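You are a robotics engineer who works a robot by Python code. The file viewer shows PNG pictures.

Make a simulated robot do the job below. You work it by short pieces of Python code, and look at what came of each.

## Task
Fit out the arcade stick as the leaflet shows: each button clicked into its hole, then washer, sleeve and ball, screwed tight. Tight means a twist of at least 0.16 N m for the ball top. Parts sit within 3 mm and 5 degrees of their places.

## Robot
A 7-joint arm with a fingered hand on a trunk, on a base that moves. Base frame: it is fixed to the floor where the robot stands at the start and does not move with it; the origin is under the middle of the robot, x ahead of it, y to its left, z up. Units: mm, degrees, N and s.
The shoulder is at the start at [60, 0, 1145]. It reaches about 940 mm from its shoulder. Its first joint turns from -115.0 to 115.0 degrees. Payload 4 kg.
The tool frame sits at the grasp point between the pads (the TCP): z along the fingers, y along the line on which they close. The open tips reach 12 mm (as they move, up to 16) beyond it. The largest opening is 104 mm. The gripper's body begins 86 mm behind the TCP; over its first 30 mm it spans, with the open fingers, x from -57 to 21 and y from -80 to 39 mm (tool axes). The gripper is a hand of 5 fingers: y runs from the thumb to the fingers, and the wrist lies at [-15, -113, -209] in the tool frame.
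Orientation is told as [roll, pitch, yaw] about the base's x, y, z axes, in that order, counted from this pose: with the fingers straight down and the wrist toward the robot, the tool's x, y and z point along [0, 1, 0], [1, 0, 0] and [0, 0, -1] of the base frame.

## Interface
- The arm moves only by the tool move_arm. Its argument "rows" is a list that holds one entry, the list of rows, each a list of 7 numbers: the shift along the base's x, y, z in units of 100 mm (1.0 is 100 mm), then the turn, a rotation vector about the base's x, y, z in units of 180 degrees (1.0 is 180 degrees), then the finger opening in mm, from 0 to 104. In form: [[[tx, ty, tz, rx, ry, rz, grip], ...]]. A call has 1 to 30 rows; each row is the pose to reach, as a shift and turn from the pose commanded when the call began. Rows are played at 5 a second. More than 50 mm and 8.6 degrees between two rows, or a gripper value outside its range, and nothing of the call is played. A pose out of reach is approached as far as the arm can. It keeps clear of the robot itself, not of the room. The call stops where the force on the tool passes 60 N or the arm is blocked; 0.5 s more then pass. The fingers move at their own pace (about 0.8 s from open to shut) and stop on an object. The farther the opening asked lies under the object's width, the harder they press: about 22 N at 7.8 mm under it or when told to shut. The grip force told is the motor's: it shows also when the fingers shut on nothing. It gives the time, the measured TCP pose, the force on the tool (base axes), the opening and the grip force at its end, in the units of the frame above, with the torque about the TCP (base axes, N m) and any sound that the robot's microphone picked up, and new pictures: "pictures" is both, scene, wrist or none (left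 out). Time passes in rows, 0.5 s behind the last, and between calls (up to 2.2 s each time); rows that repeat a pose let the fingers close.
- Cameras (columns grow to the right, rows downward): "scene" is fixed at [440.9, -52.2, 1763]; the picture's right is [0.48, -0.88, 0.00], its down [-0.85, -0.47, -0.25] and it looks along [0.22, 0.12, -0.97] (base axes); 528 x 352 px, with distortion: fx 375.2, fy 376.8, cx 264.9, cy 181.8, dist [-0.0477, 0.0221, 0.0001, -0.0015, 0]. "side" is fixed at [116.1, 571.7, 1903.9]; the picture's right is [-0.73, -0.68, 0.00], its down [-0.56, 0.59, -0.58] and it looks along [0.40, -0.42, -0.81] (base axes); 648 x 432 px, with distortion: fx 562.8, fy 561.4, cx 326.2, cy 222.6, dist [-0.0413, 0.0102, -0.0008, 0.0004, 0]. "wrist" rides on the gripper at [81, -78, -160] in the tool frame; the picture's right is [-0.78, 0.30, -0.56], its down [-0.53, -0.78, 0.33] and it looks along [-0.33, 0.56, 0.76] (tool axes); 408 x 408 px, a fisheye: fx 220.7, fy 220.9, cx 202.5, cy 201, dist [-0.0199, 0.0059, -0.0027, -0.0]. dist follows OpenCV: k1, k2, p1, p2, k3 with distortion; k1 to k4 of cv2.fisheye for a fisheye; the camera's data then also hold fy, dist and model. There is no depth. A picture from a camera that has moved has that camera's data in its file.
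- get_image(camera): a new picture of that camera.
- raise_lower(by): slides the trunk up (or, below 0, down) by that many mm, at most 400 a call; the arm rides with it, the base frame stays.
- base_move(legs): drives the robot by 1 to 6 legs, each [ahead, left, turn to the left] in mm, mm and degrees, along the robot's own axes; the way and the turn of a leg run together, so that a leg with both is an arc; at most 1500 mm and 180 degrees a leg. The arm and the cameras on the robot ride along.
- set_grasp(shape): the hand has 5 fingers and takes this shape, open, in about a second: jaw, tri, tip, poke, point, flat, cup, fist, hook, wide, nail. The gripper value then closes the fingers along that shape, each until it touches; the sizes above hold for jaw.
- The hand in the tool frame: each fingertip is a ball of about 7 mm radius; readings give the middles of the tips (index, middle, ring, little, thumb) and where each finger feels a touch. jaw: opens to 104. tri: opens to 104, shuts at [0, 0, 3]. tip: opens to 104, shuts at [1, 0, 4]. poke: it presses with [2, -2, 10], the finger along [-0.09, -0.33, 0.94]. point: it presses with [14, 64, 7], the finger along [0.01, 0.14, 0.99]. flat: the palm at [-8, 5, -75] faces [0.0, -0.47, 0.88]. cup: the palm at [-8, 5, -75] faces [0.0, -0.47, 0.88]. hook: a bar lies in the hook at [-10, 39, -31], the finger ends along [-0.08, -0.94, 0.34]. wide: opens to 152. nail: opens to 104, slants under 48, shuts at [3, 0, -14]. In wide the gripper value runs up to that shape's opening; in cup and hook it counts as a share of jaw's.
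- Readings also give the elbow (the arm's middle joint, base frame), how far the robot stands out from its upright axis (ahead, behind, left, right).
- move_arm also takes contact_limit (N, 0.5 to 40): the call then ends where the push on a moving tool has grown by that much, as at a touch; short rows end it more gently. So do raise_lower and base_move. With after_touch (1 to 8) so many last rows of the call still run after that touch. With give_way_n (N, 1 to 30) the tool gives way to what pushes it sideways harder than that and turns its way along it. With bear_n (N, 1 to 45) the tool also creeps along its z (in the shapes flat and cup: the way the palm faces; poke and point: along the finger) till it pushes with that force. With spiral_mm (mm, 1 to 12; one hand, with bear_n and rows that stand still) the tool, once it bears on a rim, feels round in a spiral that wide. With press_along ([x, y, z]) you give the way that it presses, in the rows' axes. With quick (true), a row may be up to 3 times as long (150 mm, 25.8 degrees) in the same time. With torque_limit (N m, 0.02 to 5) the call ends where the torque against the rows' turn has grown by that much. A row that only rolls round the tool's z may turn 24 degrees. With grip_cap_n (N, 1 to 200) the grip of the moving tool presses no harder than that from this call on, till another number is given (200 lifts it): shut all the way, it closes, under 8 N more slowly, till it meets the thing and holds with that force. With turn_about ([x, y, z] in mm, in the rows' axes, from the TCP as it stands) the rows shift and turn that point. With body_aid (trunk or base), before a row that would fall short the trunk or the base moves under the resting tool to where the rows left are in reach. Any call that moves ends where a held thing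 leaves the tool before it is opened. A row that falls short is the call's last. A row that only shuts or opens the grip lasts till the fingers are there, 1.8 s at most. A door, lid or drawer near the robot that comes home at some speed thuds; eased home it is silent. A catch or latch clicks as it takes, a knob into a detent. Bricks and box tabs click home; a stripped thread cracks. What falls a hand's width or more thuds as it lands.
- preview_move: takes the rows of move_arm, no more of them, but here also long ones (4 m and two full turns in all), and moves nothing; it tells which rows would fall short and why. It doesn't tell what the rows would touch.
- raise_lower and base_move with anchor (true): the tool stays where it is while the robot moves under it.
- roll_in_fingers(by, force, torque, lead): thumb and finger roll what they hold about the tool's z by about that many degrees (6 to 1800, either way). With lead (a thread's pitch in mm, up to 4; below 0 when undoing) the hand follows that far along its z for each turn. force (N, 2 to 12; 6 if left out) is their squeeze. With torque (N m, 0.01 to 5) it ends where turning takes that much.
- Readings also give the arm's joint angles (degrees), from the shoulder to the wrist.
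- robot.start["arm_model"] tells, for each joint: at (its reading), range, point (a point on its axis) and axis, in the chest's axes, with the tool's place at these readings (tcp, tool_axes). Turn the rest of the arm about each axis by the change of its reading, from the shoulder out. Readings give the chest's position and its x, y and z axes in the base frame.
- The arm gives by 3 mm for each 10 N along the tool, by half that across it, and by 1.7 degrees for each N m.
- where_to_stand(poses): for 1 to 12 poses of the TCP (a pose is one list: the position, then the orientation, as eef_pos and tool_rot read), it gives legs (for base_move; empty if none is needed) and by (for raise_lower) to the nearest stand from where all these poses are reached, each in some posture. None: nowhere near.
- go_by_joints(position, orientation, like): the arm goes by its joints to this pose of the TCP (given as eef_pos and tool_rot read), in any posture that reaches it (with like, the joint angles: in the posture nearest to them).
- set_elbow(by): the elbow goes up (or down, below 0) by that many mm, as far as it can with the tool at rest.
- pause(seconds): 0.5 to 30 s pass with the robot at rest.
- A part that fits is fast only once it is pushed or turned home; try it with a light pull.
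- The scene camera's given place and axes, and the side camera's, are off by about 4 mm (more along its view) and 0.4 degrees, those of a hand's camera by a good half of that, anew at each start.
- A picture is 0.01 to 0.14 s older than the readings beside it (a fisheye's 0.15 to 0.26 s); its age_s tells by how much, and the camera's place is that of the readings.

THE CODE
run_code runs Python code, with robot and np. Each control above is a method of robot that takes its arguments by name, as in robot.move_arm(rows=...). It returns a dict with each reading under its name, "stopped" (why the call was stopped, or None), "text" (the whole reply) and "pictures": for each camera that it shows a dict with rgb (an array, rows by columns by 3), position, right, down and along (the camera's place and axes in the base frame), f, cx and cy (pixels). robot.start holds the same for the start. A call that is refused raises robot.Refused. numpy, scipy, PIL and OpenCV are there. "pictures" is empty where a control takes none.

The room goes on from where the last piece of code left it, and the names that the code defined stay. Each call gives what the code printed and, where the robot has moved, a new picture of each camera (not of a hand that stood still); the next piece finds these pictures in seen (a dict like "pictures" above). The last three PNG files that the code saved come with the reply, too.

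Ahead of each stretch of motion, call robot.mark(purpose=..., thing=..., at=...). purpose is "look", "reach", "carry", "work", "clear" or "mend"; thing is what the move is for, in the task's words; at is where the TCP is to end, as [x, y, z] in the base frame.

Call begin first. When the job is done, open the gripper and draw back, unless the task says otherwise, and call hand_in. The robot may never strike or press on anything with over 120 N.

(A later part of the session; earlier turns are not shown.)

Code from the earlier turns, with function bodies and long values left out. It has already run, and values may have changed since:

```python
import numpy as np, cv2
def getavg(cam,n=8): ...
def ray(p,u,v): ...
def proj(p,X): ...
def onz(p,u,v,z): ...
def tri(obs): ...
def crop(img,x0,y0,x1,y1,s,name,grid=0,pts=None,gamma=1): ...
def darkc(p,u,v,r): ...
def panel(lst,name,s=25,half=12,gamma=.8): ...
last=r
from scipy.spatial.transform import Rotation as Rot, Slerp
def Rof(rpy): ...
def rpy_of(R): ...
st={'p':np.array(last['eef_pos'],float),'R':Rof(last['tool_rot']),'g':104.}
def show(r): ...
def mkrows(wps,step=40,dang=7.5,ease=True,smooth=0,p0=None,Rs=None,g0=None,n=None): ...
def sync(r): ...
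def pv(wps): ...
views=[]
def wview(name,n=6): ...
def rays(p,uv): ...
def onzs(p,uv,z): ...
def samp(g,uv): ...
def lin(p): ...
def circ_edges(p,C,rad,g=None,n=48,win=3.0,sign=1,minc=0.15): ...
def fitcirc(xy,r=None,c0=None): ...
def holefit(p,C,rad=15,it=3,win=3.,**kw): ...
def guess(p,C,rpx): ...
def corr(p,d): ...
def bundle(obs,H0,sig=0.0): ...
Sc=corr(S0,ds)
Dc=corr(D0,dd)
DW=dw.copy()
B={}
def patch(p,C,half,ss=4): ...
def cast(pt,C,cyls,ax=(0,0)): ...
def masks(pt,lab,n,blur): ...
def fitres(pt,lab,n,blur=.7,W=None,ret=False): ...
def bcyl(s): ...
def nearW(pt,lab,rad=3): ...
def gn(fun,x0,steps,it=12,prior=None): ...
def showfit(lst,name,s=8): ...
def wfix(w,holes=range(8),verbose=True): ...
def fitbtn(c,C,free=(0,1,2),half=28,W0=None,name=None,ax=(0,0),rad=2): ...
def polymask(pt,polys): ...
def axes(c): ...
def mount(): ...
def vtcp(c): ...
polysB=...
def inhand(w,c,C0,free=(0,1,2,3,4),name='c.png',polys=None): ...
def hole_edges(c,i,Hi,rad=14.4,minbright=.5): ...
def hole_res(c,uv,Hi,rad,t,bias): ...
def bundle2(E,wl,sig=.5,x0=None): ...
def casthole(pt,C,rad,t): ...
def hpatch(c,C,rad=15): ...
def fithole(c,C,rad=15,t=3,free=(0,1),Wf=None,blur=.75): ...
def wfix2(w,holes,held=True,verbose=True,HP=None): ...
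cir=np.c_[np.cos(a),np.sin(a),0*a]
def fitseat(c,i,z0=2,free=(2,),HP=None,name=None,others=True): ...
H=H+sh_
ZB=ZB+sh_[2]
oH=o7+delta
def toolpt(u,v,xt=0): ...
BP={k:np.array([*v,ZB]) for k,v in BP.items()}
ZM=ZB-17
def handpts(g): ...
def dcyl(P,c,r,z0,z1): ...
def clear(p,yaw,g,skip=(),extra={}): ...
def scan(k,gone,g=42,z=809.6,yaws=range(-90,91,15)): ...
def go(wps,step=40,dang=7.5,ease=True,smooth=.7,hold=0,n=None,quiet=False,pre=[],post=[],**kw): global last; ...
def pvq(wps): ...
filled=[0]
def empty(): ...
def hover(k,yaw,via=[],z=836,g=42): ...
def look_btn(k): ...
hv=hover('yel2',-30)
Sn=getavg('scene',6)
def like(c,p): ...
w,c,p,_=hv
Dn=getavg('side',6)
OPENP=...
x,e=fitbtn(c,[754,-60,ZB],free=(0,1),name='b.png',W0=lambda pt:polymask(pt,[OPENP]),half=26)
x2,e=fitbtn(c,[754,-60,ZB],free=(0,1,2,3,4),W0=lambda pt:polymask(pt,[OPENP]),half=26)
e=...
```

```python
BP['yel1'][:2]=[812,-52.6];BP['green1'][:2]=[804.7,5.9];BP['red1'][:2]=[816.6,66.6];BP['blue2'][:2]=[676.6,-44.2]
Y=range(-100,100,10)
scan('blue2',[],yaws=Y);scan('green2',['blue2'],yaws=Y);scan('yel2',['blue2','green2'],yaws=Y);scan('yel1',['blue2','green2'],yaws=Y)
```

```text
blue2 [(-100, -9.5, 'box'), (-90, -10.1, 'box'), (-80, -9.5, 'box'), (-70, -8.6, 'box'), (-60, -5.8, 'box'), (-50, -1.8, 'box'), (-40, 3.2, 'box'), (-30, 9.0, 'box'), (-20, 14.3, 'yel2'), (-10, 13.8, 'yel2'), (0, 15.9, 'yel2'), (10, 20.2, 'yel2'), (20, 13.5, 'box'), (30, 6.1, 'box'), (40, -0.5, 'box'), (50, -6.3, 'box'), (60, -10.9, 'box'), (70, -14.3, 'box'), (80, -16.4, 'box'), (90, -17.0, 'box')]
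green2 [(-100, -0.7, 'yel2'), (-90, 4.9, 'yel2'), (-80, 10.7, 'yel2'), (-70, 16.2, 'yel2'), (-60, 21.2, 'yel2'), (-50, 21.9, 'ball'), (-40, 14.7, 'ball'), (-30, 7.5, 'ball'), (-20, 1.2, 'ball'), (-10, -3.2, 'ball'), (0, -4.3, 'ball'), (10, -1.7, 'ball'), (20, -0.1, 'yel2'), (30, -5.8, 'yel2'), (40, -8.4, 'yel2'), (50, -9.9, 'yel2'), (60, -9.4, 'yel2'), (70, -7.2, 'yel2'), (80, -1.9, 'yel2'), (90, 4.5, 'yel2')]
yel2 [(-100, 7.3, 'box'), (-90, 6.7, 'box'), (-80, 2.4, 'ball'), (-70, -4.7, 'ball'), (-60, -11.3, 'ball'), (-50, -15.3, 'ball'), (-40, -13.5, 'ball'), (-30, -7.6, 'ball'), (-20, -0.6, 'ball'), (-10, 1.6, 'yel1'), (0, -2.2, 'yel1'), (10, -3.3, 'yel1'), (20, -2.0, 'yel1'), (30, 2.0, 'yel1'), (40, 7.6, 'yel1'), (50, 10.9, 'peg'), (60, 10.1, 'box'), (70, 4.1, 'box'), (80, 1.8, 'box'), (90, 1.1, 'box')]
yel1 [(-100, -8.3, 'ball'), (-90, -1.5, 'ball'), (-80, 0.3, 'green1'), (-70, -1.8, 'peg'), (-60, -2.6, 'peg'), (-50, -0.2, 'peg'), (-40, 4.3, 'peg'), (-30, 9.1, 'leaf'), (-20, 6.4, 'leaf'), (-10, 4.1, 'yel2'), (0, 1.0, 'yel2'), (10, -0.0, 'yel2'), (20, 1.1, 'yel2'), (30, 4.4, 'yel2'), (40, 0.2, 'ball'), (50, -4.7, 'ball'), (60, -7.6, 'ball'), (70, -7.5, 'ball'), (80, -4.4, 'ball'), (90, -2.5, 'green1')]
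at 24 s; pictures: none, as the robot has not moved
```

```python
robot.mark(purpose='reach',thing='blue button',at=[677,-44,810])
st['p']=np.array([731.9,-43.1,836.]); st['R']=Rof([.3,-.8,-30])
go([([676.6,-44.2,836],[0,0,-10],42)])
hv=look_btn('blue2')
```

```text
stop: None | pos [676.1, -46.0, 835.9] rot [-0.1, 0.1, -10.1] F [-0.1, 0.8, 0.3] M [0.0, 0.01, -0.04] open 41.7 gf 0.0 t 25.9
   > joints allow a turn about the tool's z of: [350.0, -210.0]
   tips [-0.9, 27.1, 4.0] [0.2, -27.6, 2.5] q [-20.6, 59.6, -43.8, 118.4, 137.0, 39.3, -116.7]
   cmd [676.6 -44.2 836. ] [  0.   0. -10.] rows 4
  hole 1 [-0.9  -0.29] 0.024 1.0
  hole 2 [-0.83 -0.45] 0.022 1.0
  hole 3 [-0.79 -0.5 ] 0.019 1.0
  hole 6 [-0.9  -0.45] 0.023 1.0
  hole 7 [-1.02 -0.43] 0.018 1.0
wfix2 5 [-0.35 -0.92  0.52  0.01 -0.01  0.01] 0.7
btn [676.4 -44.  808.7] 0.018 plan [676.6 -44.2 808.7] vtcp [675.2 -45.  835.4] [ -0.13   0.23 -10.09] raw [674.2 -45.5 835.7] eef [676.1 -46.  835.9] cmd [676.6 -44.2 836. ]
at 26 s; pictures: scene, wrist, side, b.png, a.png
```

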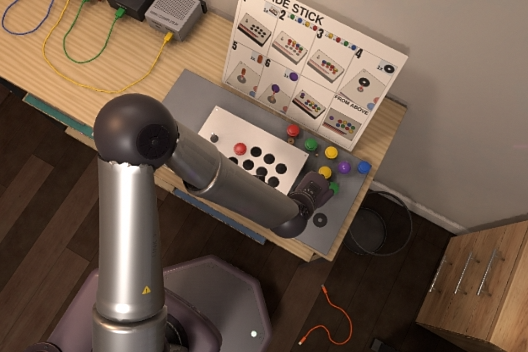

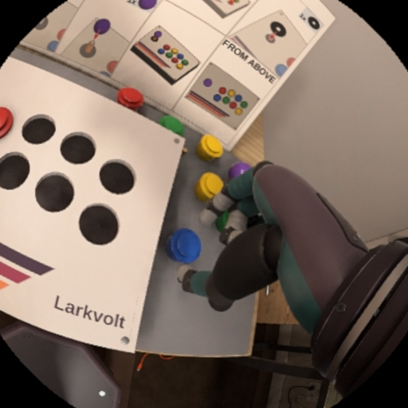

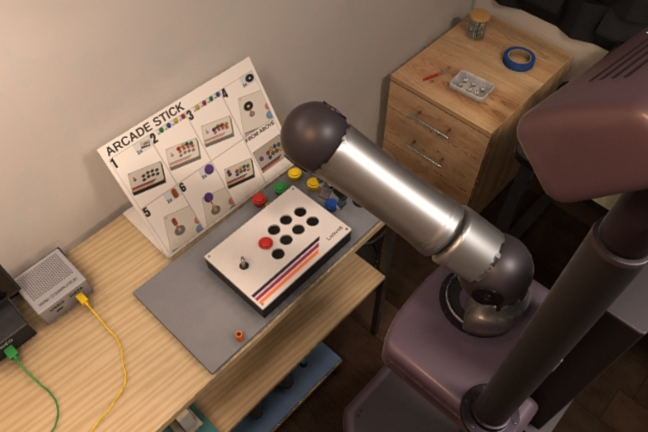

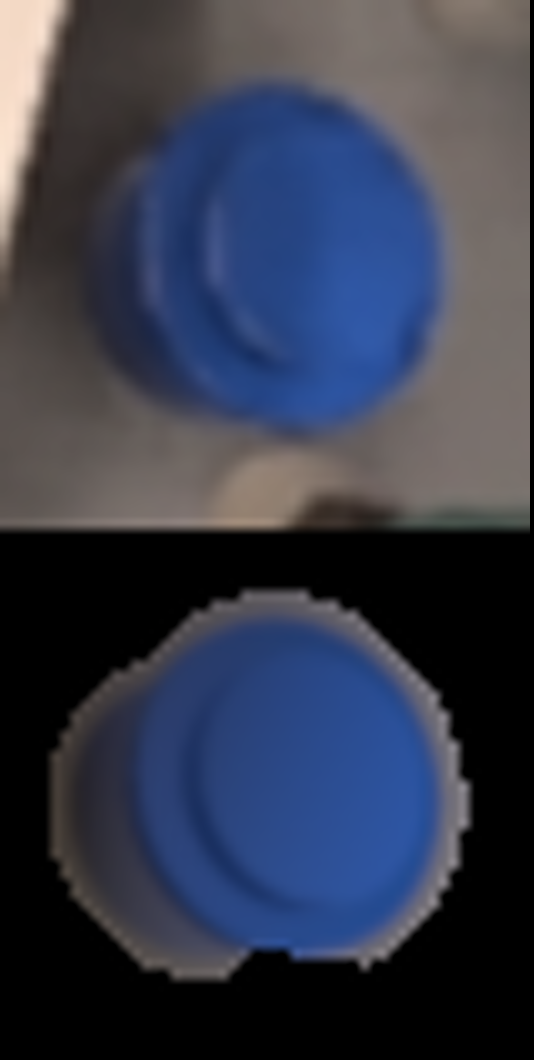

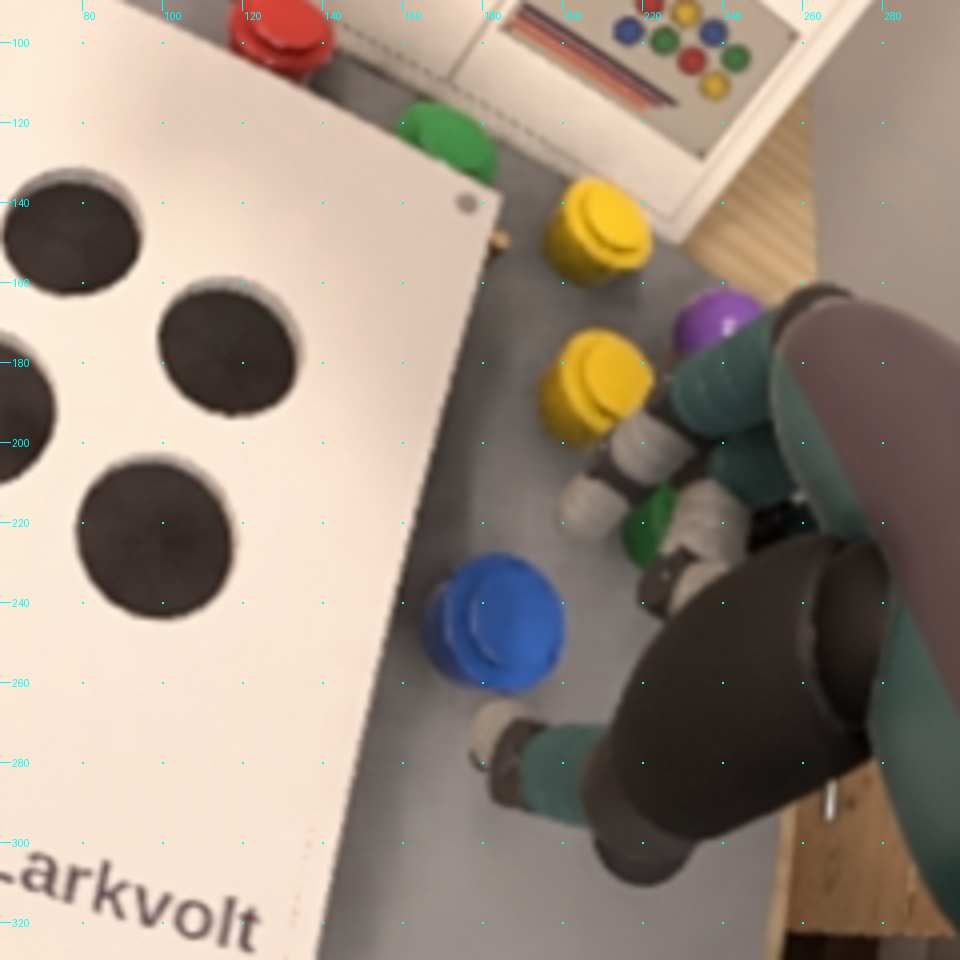

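```python
HELDP=polysB[1:]
def grab(hv,k,zt=808.7):
    w,c,p,x=hv; d=np.r_[x[:2]-p[:2],zt-p[2]]; t=st['p']+d; BP[k]=x.copy()
    r=go([([t[0],t[1],t[2]+16],None,None),(t,None,None)],step=14,smooth=.4,post=[20],grip_cap_n=12)
    w=wview(k+'g'); c=wfix2(w,empty(),verbose=False); 
    x,o=inhand(w,c,x,free=(0,1),name='b.png'); inhand(w,c,x,free=(0,1,3,4),name=None)
    crop(w['rgb'],150,195,250,295,8,'a.png',10,gamma=.9)
    return o
o=grab(hv,'blue2')
```

```text
stop: None | pos [677.6, -45.5, 810.0] rot [-0.1, 0.1, -10.1] F [-0.4, -0.7, -0.5] M [0.0, -0.04, 0.01] open 28.5 gf 11.8 t 28.5
   > touch: [[-0.1, 15.1, 1.6], -, -, -, [-0.4, -14.3, 0.5]]
   > joints allow a turn about the tool's z of: [350.0, -210.0]
   tips [-0.1, 19.2, 3.7] [-0.4, -20.2, 2.4] q [-20.5, 64.5, -42.7, 116.6, 141.3, 41.2, -117.9]
   cmd [677.8 -43.2 809.3] [  0.   0. -10.] rows 4
btn [676.95 -45.8  808.7    0.     0.  ] 0.0188 in tool [-1.36  0.24  0.65] vtcp [677.  -44.4 809.4] [ -0.08   0.14 -10.15]
Traceback (most recent call last):
  File "code34", line 10, in <module>
    o=grab(hv,'blue2')
  File "code34", line 7, in grab
    x,o=inhand(w,c,x,free=(0,1),name='b.png'); inhand(w,c,x,free=(0,1,3,4),name=None)
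                                               ~~~~~~^^^^^^^^^^^^^^^^^^^^^^^^^^^^^^^^
  File "code19", line 6, in inhand
    x,e=fitbtn(c,C0,free=free,name=name,W0=lambda pt:polymask(pt,polys))
        ~~~~~~^^^^^^^^^^^^^^^^^^^^^^^^^^^^^^^^^^^^^^^^^^^^^^^^^^^^^^^^^^
  File "code14", line 19, in fitbtn
    pt=patch(c,np.array(C)-[0,0,4],half); x=np.r_[C,ax].astype(float); free=list(free)
               ~~~~~~~~~~~^~~~~~~~
ValueError: operands could not be broadcast together with shapes (5,) (3,)
at 28 s; pictures: scene, wrist, side, b.png
```

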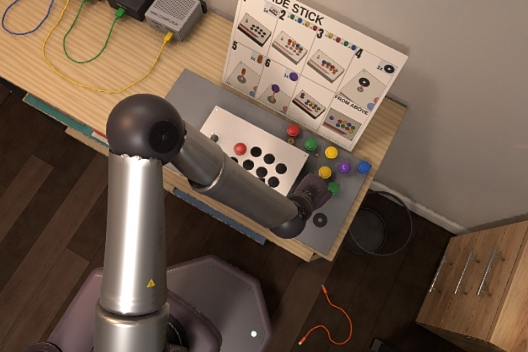

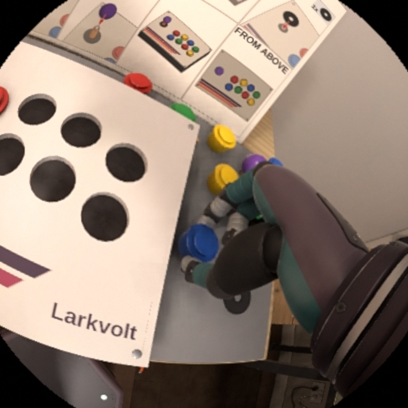

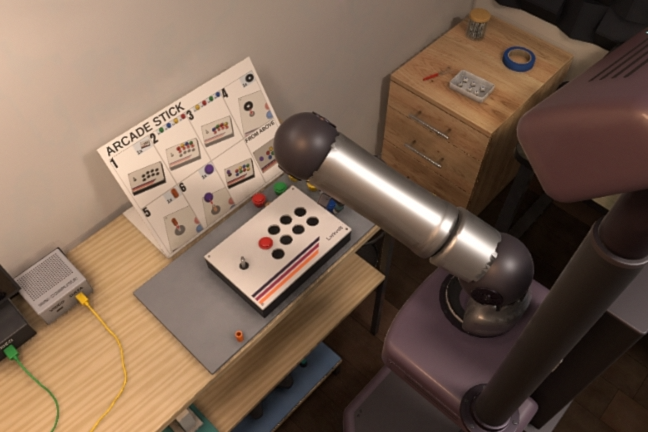

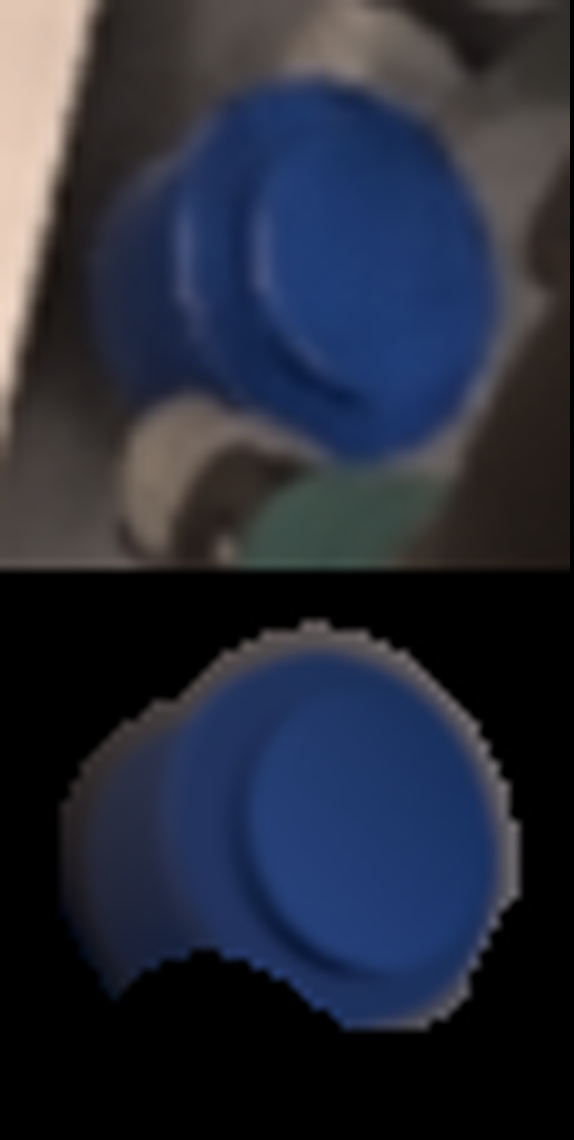

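```python
def grab(hv,k,zt=808.5):
    w,c,p,x=hv; d=np.r_[x[:2]-p[:2],zt-p[2]]; t=st['p']+d; BP[k]=x.copy()
    r=go([([t[0],t[1],t[2]+16],None,None),(t,None,None)],step=14,smooth=.4,post=[20],grip_cap_n=12)
    w=wview(k+'g'); c=wfix2(w,empty(),verbose=False); p,R=vtcp(c)
    x,o=inhand(w,c,p+R@oH,free=(0,1),name='b.png'); inhand(w,c,x[:3],free=(0,1,3,4),name=None)
    return o
def over(k,i,yaw,via=[],z=866):
    robot.mark(purpose='carry',thing=k[:-1].replace('yel','yellow')+' button',at=[float(v) for v in (*H[i,:2].round(),853)])
    p=st['p']; t=H[i]
    wps=[([p[0],p[1],884],None,None)]+via+[([t[0],t[1],884],[0,0,yaw],None),([t[0],t[1],z],None,None)]
    if not pvq(wps): return
    go(wps,smooth=.7)
    return look_hole(k,i)
def look_hole(k,i):
    w=wview(k+'o'); c=wfix2(w,[j for j in empty() if j!=i]); p,R=vtcp(c)
    x,o=inhand(w,c,p+R@oH,free=(0,1),name='b.png')
    print('raw',vtcp(corr(w,DW))[0].round(1),'eef',w['tcp'],'cmd',st['p'].round(1),'err',(H[i]-x[:3]).round(2))
    crop(w['rgb'],130,190,290,330,6,'a.png',10,gamma=.9,pts=np.vstack([proj(c,H[j]+15.05*cir) for j in empty()]))
    return w,c,p,x[:3]
ov=over('blue2',2,-10)
```

```text
preview: every row is in reach
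stop: None | pos [705.9, 79.2, 864.2] rot [-0.1, 0.1, -10.1] F [1.0, 0.1, -0.5] M [0.0, 0.02, 0.01] open 28.9 gf 11.7 t 30.5
   > touch: [[-0.1, 14.9, 2.1], -, -, -, [-0.2, -15.1, 0.6]]
   > joints allow a turn about the tool's z of: [330.0, -220.0]
   tips [-0.1, 19.2, 3.7] [-0.4, -20.2, 2.4] q [-38.3, 52.9, -41.5, 116.9, 139.7, 21.9, -106.8]
   cmd [706.   79.3 866. ] [  0.   0. -10.] rows 7
  hole 1 [ 2.65 -0.62] 0.024 1.0
  hole 4 [ 2.35 -0.81] 0.027 1.0
  hole 5 [ 2.53 -0.89] 0.022 1.0
  hole 6 [ 2.59 -0.88] 0.017 0.75
  hole 7 [ 2.66 -0.68] 0.018 0.62
wfix2 5 [-1.04  1.5  -1.08 -0.16 -0.01  0.05] 0.7
btn [704.17  79.09 865.22   0.     0.  ] 0.0447 in tool [-0.14 -0.55 -1.01] vtcp [704.7  79.1 864.2] [ -0.06   0.16 -10.23]
raw [707.2  78.5 864.6] eef [705.9  79.2 864.2] cmd [706.   79.3 866. ] err [  1.87   0.21 -24.6 ]
at 30 s; pictures: scene, wrist, side, b.png, a.png
```

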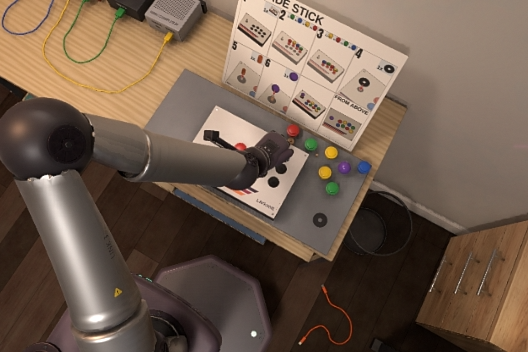

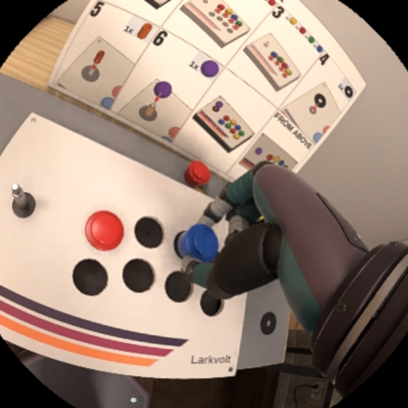

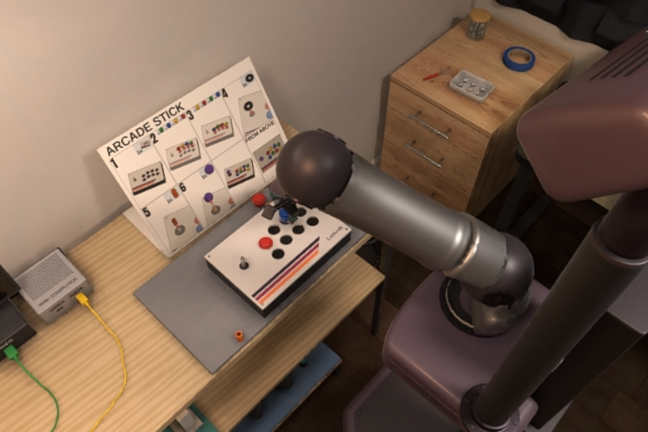

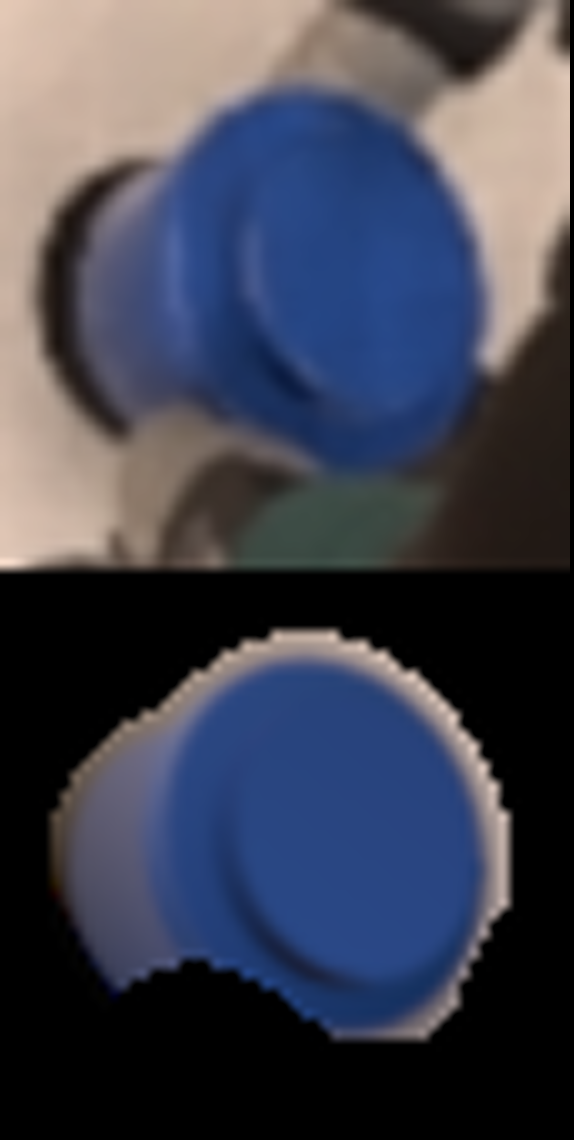

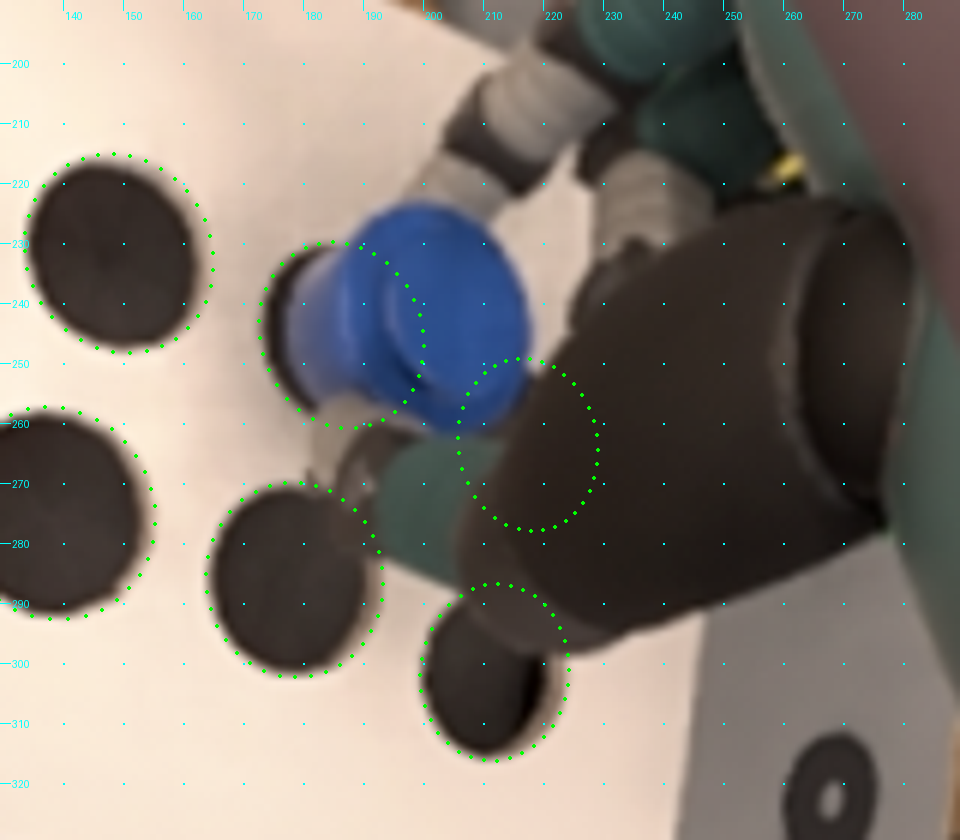

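```python
def lower(ov,k,i):
    w,c,p,x=ov; d=H[i]-x; t=st['p']+[d[0],d[1],0]; dz=st['p'][2]-p[2]
    r=go([([t[0],t[1],859.5+dz],None,None),([t[0],t[1],848+dz],None,None)],step=4,smooth=.5,ease=False,contact_limit=4)
    w=wview(k+'i'); c=wfix2(w,[j for j in empty() if j!=i],verbose=False); p,R=vtcp(c)
    x,o=inhand(w,c,p+R@oH,free=(0,1),name=None); print('err',(H[i]-x[:3]).round(2))
    crop(w['rgb'],165,210,230,275,10,'a.png',10,gamma=.9,pts=proj(c,H[i]+15.05*cir[::2]))
    return w,c,p,x[:3]
def boxcheck():
    for cam,cc in (('scene',Sc),('side',Dc)):
        q=like(cc,getavg(cam,4)); out=[]
        for j in empty():
            x,e=fithole(q,H[j],15.05,4.2); out.append((j,(x[:2]-H[j,:2]).round(1).tolist(),round(e,3)))
        print(cam,out)
boxcheck()
iv=lower(ov,'blue2',2)
```

```text
scene [(1, [0.5, -0.4], 0.113), (2, [5.0, 4.7], 0.037), (3, [0.1, -0.3], 0.073), (4, [0.7, 0.3], 0.004), (5, [-0.1, 0.2], 0.052), (6, [-0.3, -0.0], 0.107), (7, [-0.3, -0.3], 0.052)]
side [(1, [0.6, -0.5], 0.03), (2, [0.6, -0.3], 0.05), (3, [0.9, -0.4], 0.082), (4, [0.3, -0.5], 0.029), (5, [0.6, -0.5], 0.033), (6, [0.5, -0.8], 0.036), (7, [0.8, -0.4], 0.029)]
stop: stopped in row 5: the force on the tool changed by as much as was asked; the commanded pose now lies on the row's line, as far along as the tool got | pos [709.0, 79.6, 854.1] rot [-0.1, 0.1, -10.1] F [-0.2, -0.8, 0.3] M [0.01, 0.01, 0.0] open 28.3 gf 12.1 t 32.2
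   > touch: [[-0.3, 15.4, 2.5], -, -, -, [0.0, -14.8, 1.2]]
   > joints allow a turn about the tool's z of: [330.0, -220.0]
   > stopped in row 5: the force on the tool changed by as much as was asked; the commanded pose now lies on the row's line, as far along as the tool got
   tips [-0.1, 19.2, 3.7] [-0.4, -20.2, 2.4] q [-38.4, 55.5, -41.7, 115.9, 141.1, 23.2, -106.6]
   cmd [707.9  79.5 854.1] [  0.   0. -10.] rows 5
btn [706.7   77.82 853.53   0.     0.  ] 0.0325 in tool [-0.88 -0.91 -1.01] vtcp [707.8  78.5 852.5] [ -0.09   0.14 -10.19]
err [ -0.66   1.47 -12.92]
at 32 s; pictures: scene, wrist, side, a.png
```

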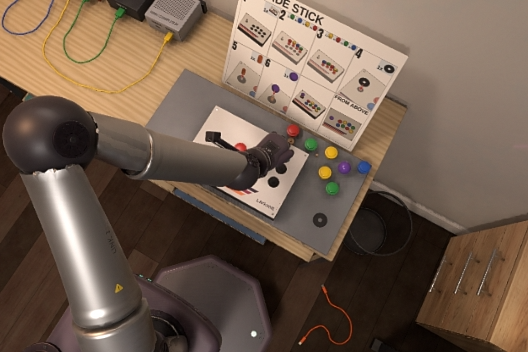

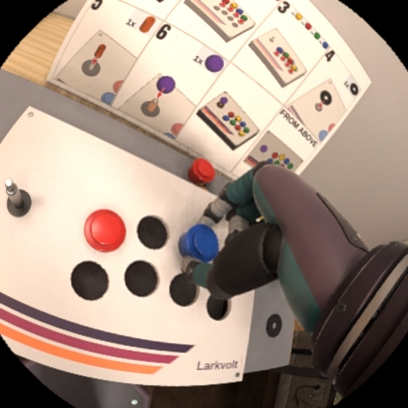

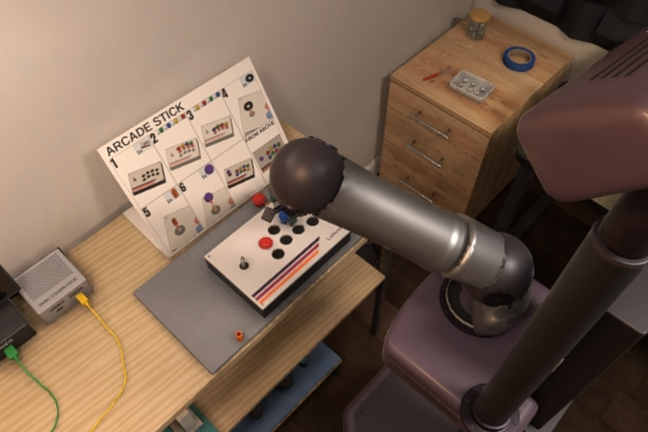

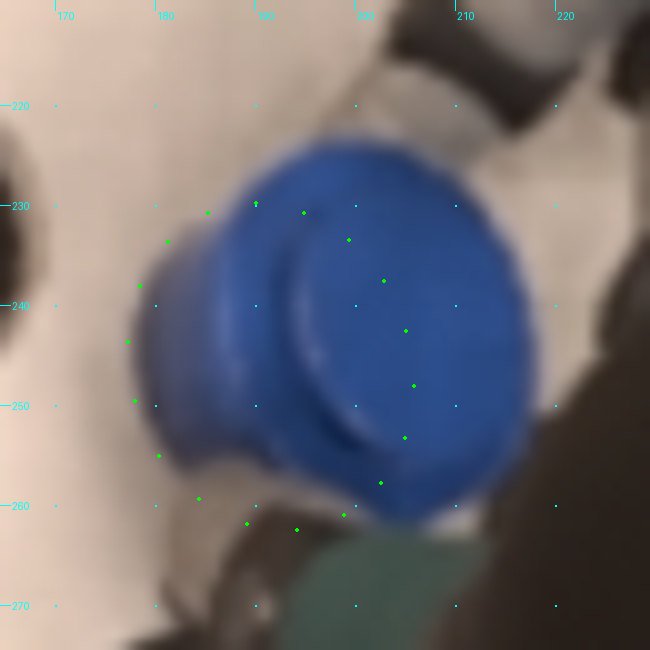

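```python
def press(k,i,lim=22):
    robot.mark(purpose='work',thing=k[:-1].replace('yel','yellow')+' button',at=[float(v) for v in (*H[i,:2].round(),858)])
    p=st['p'].copy(); t=p-1.5*st['R'][:,1]*[1,1,0]
    go([([t[0],t[1],868],None,38)],pre=[38],n=2,ease=False,smooth=0,post=[2],quiet=True)
    r=go([([t[0],t[1],845],None,2)],step=3,ease=False,contact_limit=lim)
    filled.append(i); BP.pop(k,None)
    w=wview(k+'p'); crop(w['rgb'],150,205,240,285,7,'c.png',10,gamma=.9)
    return 'snap' in r['text']
print(press('blue2',2))
```

```text
stop: stopped in row 7: the force on the tool changed by as much as was asked; the commanded pose now lies on the row's line, as far along as the tool got | pos [708.0, 79.0, 861.8] rot [0.1, -0.3, -10.1] F [-2.1, 2.4, 4.1] M [0.05, 0.0, -0.02] open 0.1 gf 11.8 t 37.8
   > joints allow a turn about the tool's z of: [330.0, -220.0]
   > heard: snap
   > stopped in row 7: the force on the tool changed by as much as was asked; the commanded pose now lies on the row's line, as far along as the tool got
   tips [2.6, 1.6, 3.8] [-1.3, -8.5, 3.4] q [-38.8, 54.4, -42.4, 116.5, 139.7, 23.3, -105.6]
   cmd [706.4  79.8 861.8] [  0.   0. -10.] rows 8
True
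at 38 s; pictures: scene, wrist, side, c.png
```

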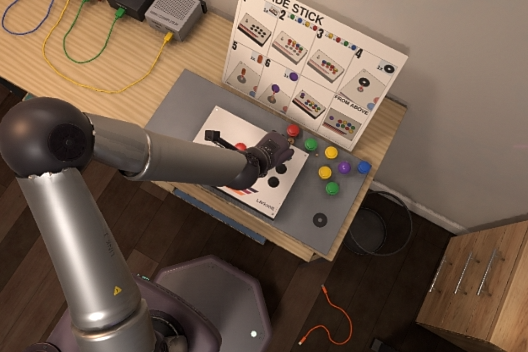

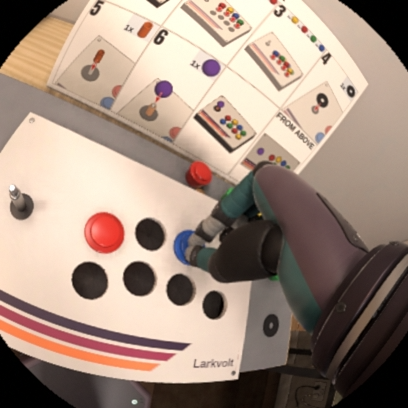

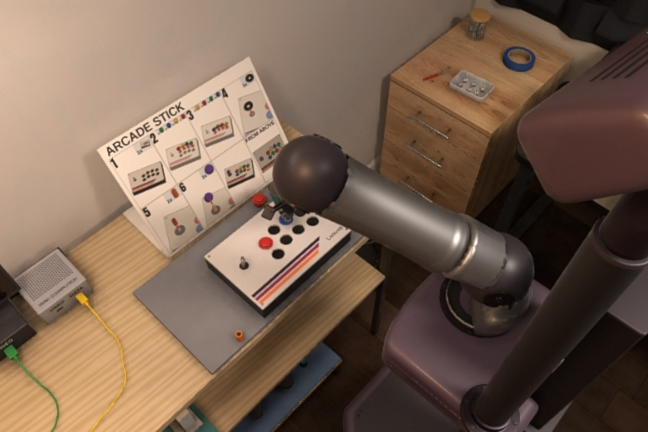

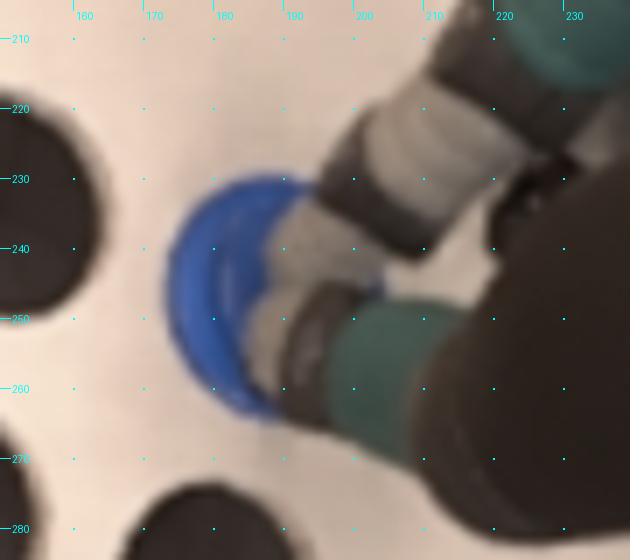

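```python
w=views[-1]; c=wfix2(w,empty(),verbose=False); print('red seat',fitseat(c,0),fitseat(c,0,free=(0,1,2)))
hv=hover('green2',-50)
```

```text
red seat (array([0.  , 0.  , 1.43]), 0.04) (array([-0.63,  0.16,  3.08]), 0.038)
preview: every row is in reach
stop: None | pos [724.2, -101.2, 835.2] rot [0.0, -0.2, -50.0] F [0.1, 0.3, -0.9] M [0.02, 0.01, -0.01] open 42.0 gf 0.0 t 40.3
   > joints allow a turn about the tool's z of: [310.0, -180.0]
   tips [-0.4, 27.9, 3.8] [0.2, -29.5, 2.6] q [-17.7, 60.1, -37.6, 104.5, 135.8, 3.9, -81.3]
   cmd [725.3 -98.6 836. ] [  0.   0. -50.] rows 9
  hole 3 [0.34 0.84] 0.036 1.0
wfix2 1 [ 0.65  0.1   0.45  0.01  0.03 -0.02] 0.1
btn [725.2 -99.1 808.7] 0.015 plan [725.3 -98.6 808.7] vtcp [ 723.9 -101.4  835.1] [ -0.09  -0.08 -50.07] raw [ 724.2 -100.6  835.1] eef [ 724.2 -101.2  835.2] cmd [725.3 -98.6 836. ]
at 40 s; pictures: scene, wrist, side, b.png, a.png
```

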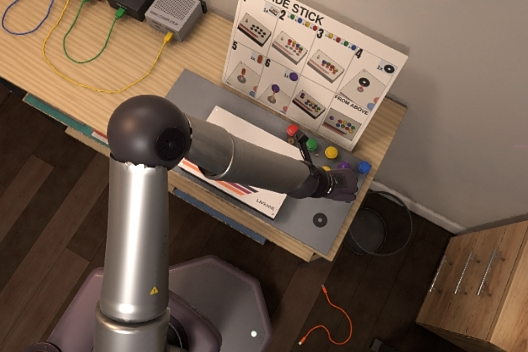

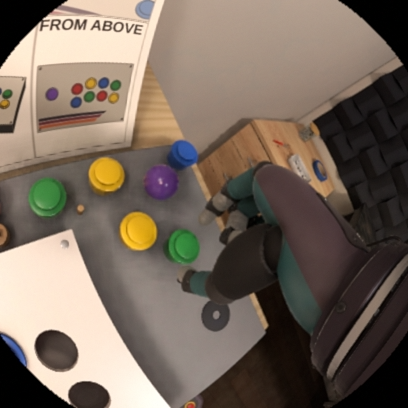

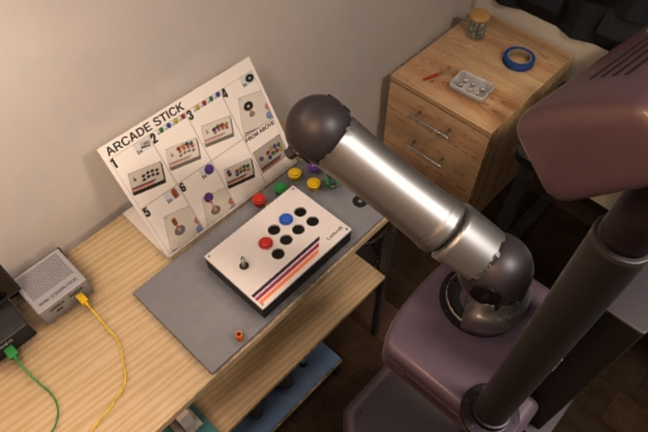

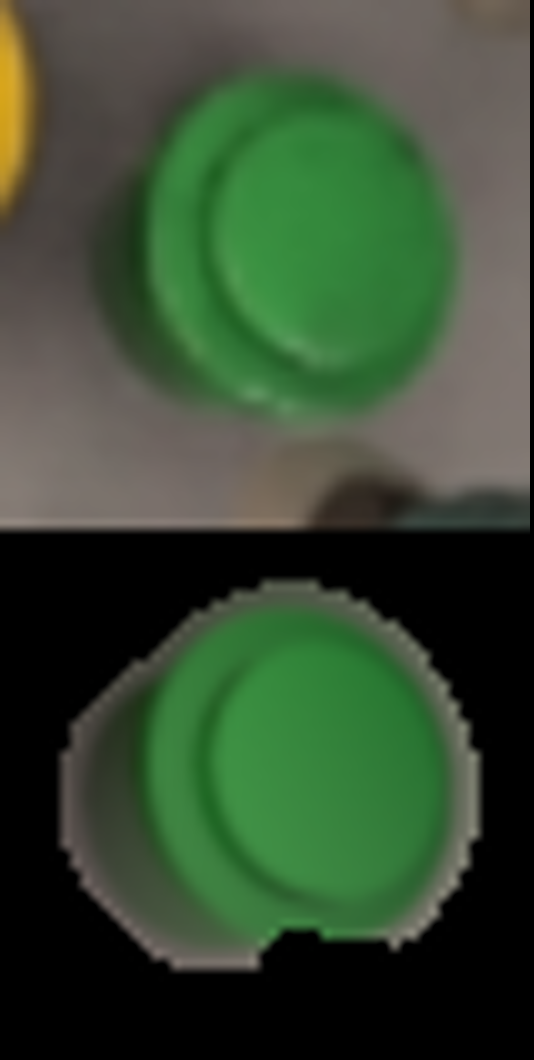

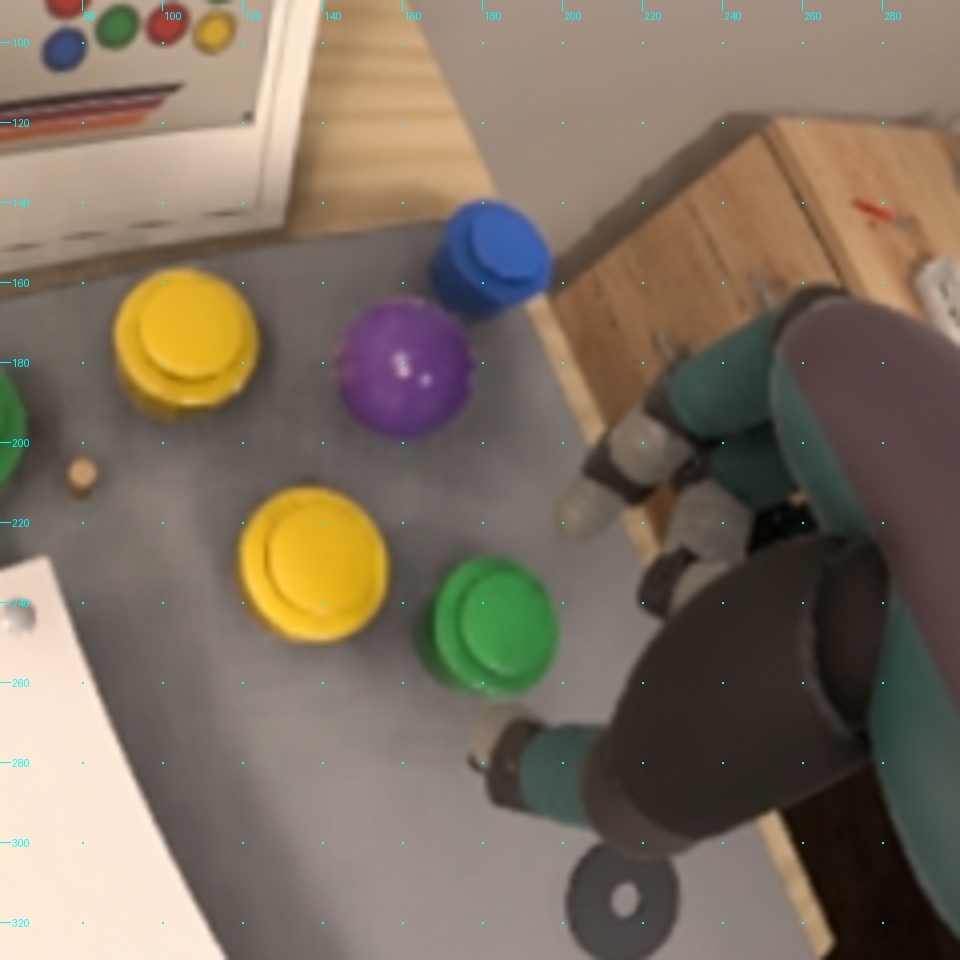

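```python
w,c,p,x=hv
for k in ('yel1','yel2','blue1','green1'):
    xx,e=fitbtn(c,BP[k],free=(0,1),W0=lambda pt:polymask(pt,[OPENP]),half=28); print(k,xx[:2].round(1),BP[k].round(1),round(e,3))
WB=c
o=grab(hv,'green2')
if 24<last['opening']<31: ov=over('green2',3,-30)
```

```text
yel1 [812.5 -52.8] [812.  -52.6 808.7] 0.017
yel2 [754.6 -63.3] [754.2 -62.4 808.7] 0.021
blue1 [ 819.6 -148. ] [ 817.2 -146.5  808.7] 0.024
green1 [805.3   5.7] [804.7   5.9 808.7] 0.022
stop: None | pos [726.4, -98.0, 806.9] rot [-0.1, -0.2, -50.0] F [0.0, -0.5, -0.1] M [0.01, 0.01, -0.01] open 25.5 gf 11.1 t 42.4
   > touch: [[-0.4, 13.6, 4.3], -, -, -, [-0.3, -14.9, 1.7]]
   > joints allow a turn about the tool's z of: [310.0, -180.0]
   tips [0.8, 18.8, 4.3] [-0.2, -19.9, 3.3] q [-19.6, 65.8, -39.3, 102.7, 137.9, 6.5, -78.8]
   cmd [726.6 -96.3 809.4] [  0.   0. -50.] rows 4
btn [722.94 -97.95 806.97   0.     0.  ] 0.0187 in tool [-1.87 -1.21 -1.01] vtcp [725.1 -97.7 806. ] [ -0.14  -0.09 -50.08]
btn [723.03 -97.92 806.97  -0.76  -1.74] 0.0185 in tool [-1.78 -1.17 -1.01] vtcp [725.1 -97.7 806. ] [ -0.14  -0.09 -50.08]
preview: every row is in reach
stop: None | pos [699.9, 39.2, 863.9] rot [0.1, 0.1, -29.9] F [1.2, 0.7, -0.3] M [-0.03, 0.02, -0.01] open 22.8 gf 8.6 t 44.4
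   > touch: [[-0.9, 13.6, 3.3], -, -, -, [-0.9, -15.8, 1.9]]
   > joints allow a turn about the tool's z of: [320.0, -240.0]
   tips [0.3, 18.3, 3.9] [-0.2, -19.9, 3.3] q [-40.3, 55.1, -44.4, 116.5, 140.3, 12.2, -89.1]
   cmd [698.   40.2 866. ] [  0.   0. -30.] rows 7
  hole 1 [ 0.87 -0.78] 0.021 1.0
  hole 4 [ 0.58 -0.87] 0.025 1.0
  hole 5 [ 0.73 -0.95] 0.023 1.0
  hole 6 [ 0.93 -0.99] 0.019 1.0
  hole 7 [ 1.01 -0.93] 0.014 0.54
wfix2 5 [-0.7   0.57 -0.32 -0.12  0.    0.08] 0.7
btn [697.45  39.24 864.05   0.     0.  ] 0.037 in tool [-1.42 -0.32 -1.02] vtcp [698.4  40.3 863. ] [  0.14   0.16 -30.08]
raw [699.4  39.6 863.5] eef [699.9  39.2 863.9] cmd [698.   40.2 866. ] err [  0.59   1.   -23.43]
at 44 s; pictures: scene, wrist, side, b.png, a.png
```

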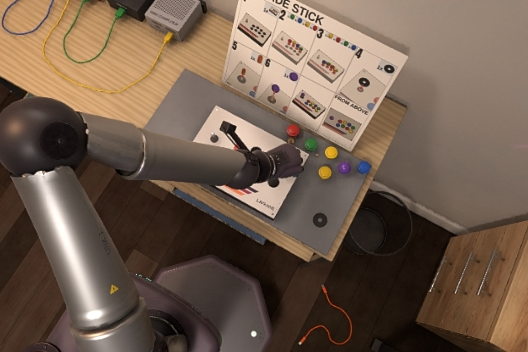

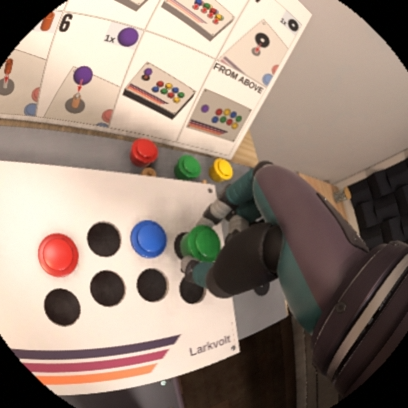

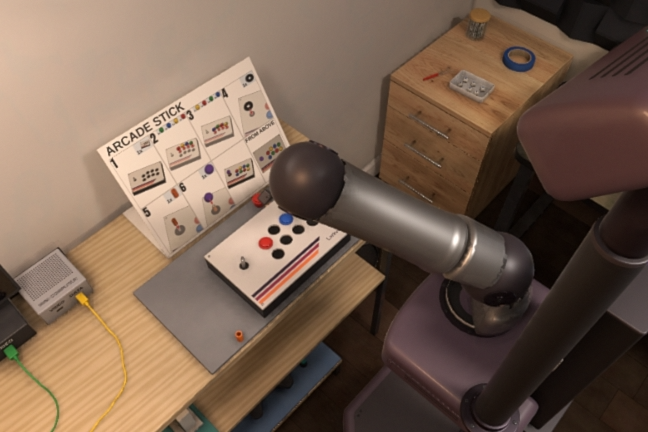

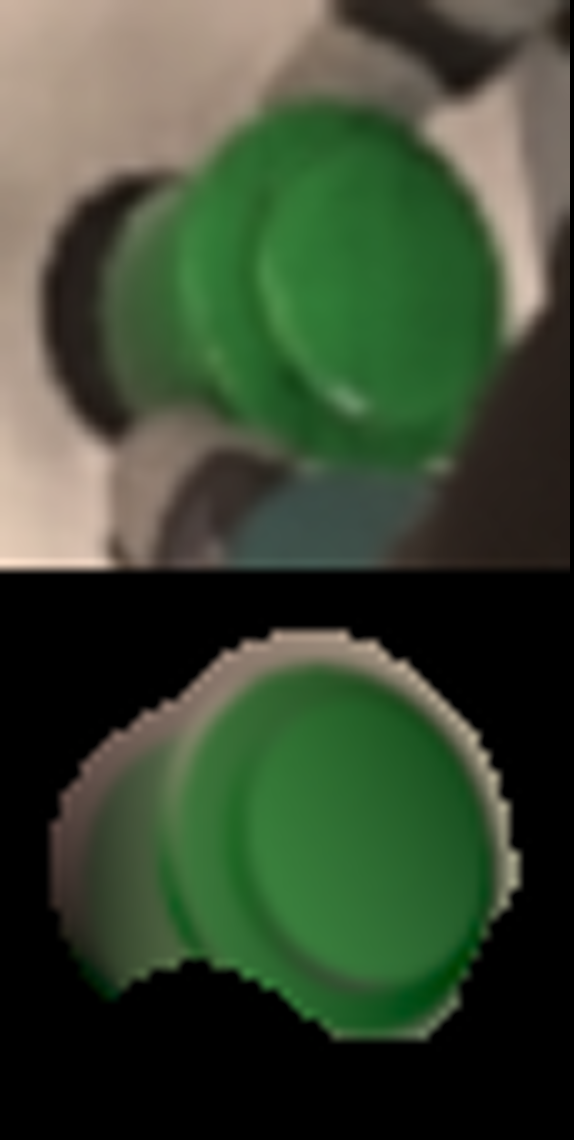

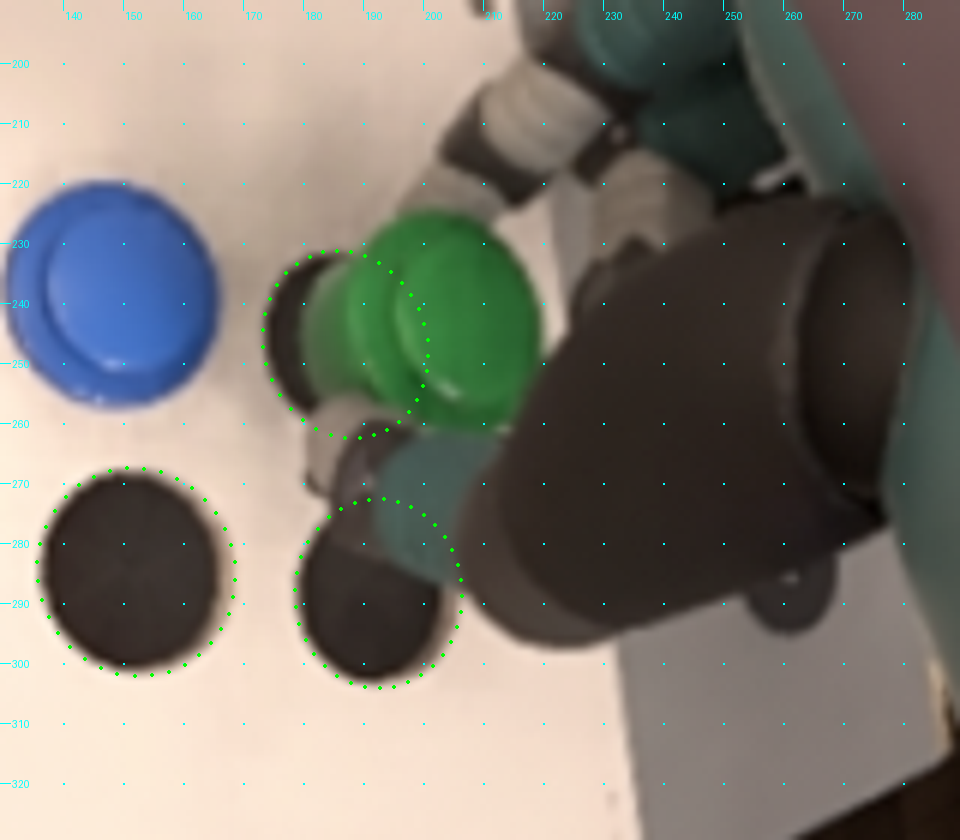

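```python
w,c,p,x=ov
iv=lower((w,c,p,H[3]-[1.0,0.1,0]),'green2',3)
```

```text
stop: stopped in row 4: the force on the tool changed by as much as was asked; the commanded pose now lies on the row's line, as far along as the tool got | pos [700.1, 39.9, 854.9] rot [0.2, 0.1, -29.9] F [0.8, 1.0, 0.8] M [-0.02, -0.01, 0.0] open 22.9 gf 11.6 t 45.9
   > touch: [[-1.3, 15.4, 4.2], -, -, -, [-1.2, -13.1, 2.5]]
   > joints allow a turn about the tool's z of: [320.0, -240.0]
   > stopped in row 4: the force on the tool changed by as much as was asked; the commanded pose now lies on the row's line, as far along as the tool got
   tips [-0.4, 19.0, 3.9] [-0.1, -19.4, 2.4] q [-40.6, 57.4, -44.8, 115.9, 141.1, 13.6, -88.3]
   cmd [699.   40.3 854.9] [  0.   0. -30.] rows 4
btn [698.41  38.51 854.81   0.     0.  ] 0.0308 in tool [-1.65 -0.4  -1.02] vtcp [699.6  39.7 853.8] [  0.14   0.12 -29.91]
err [ -0.37   1.73 -14.19]
at 46 s; pictures: scene, wrist, side, a.png
```

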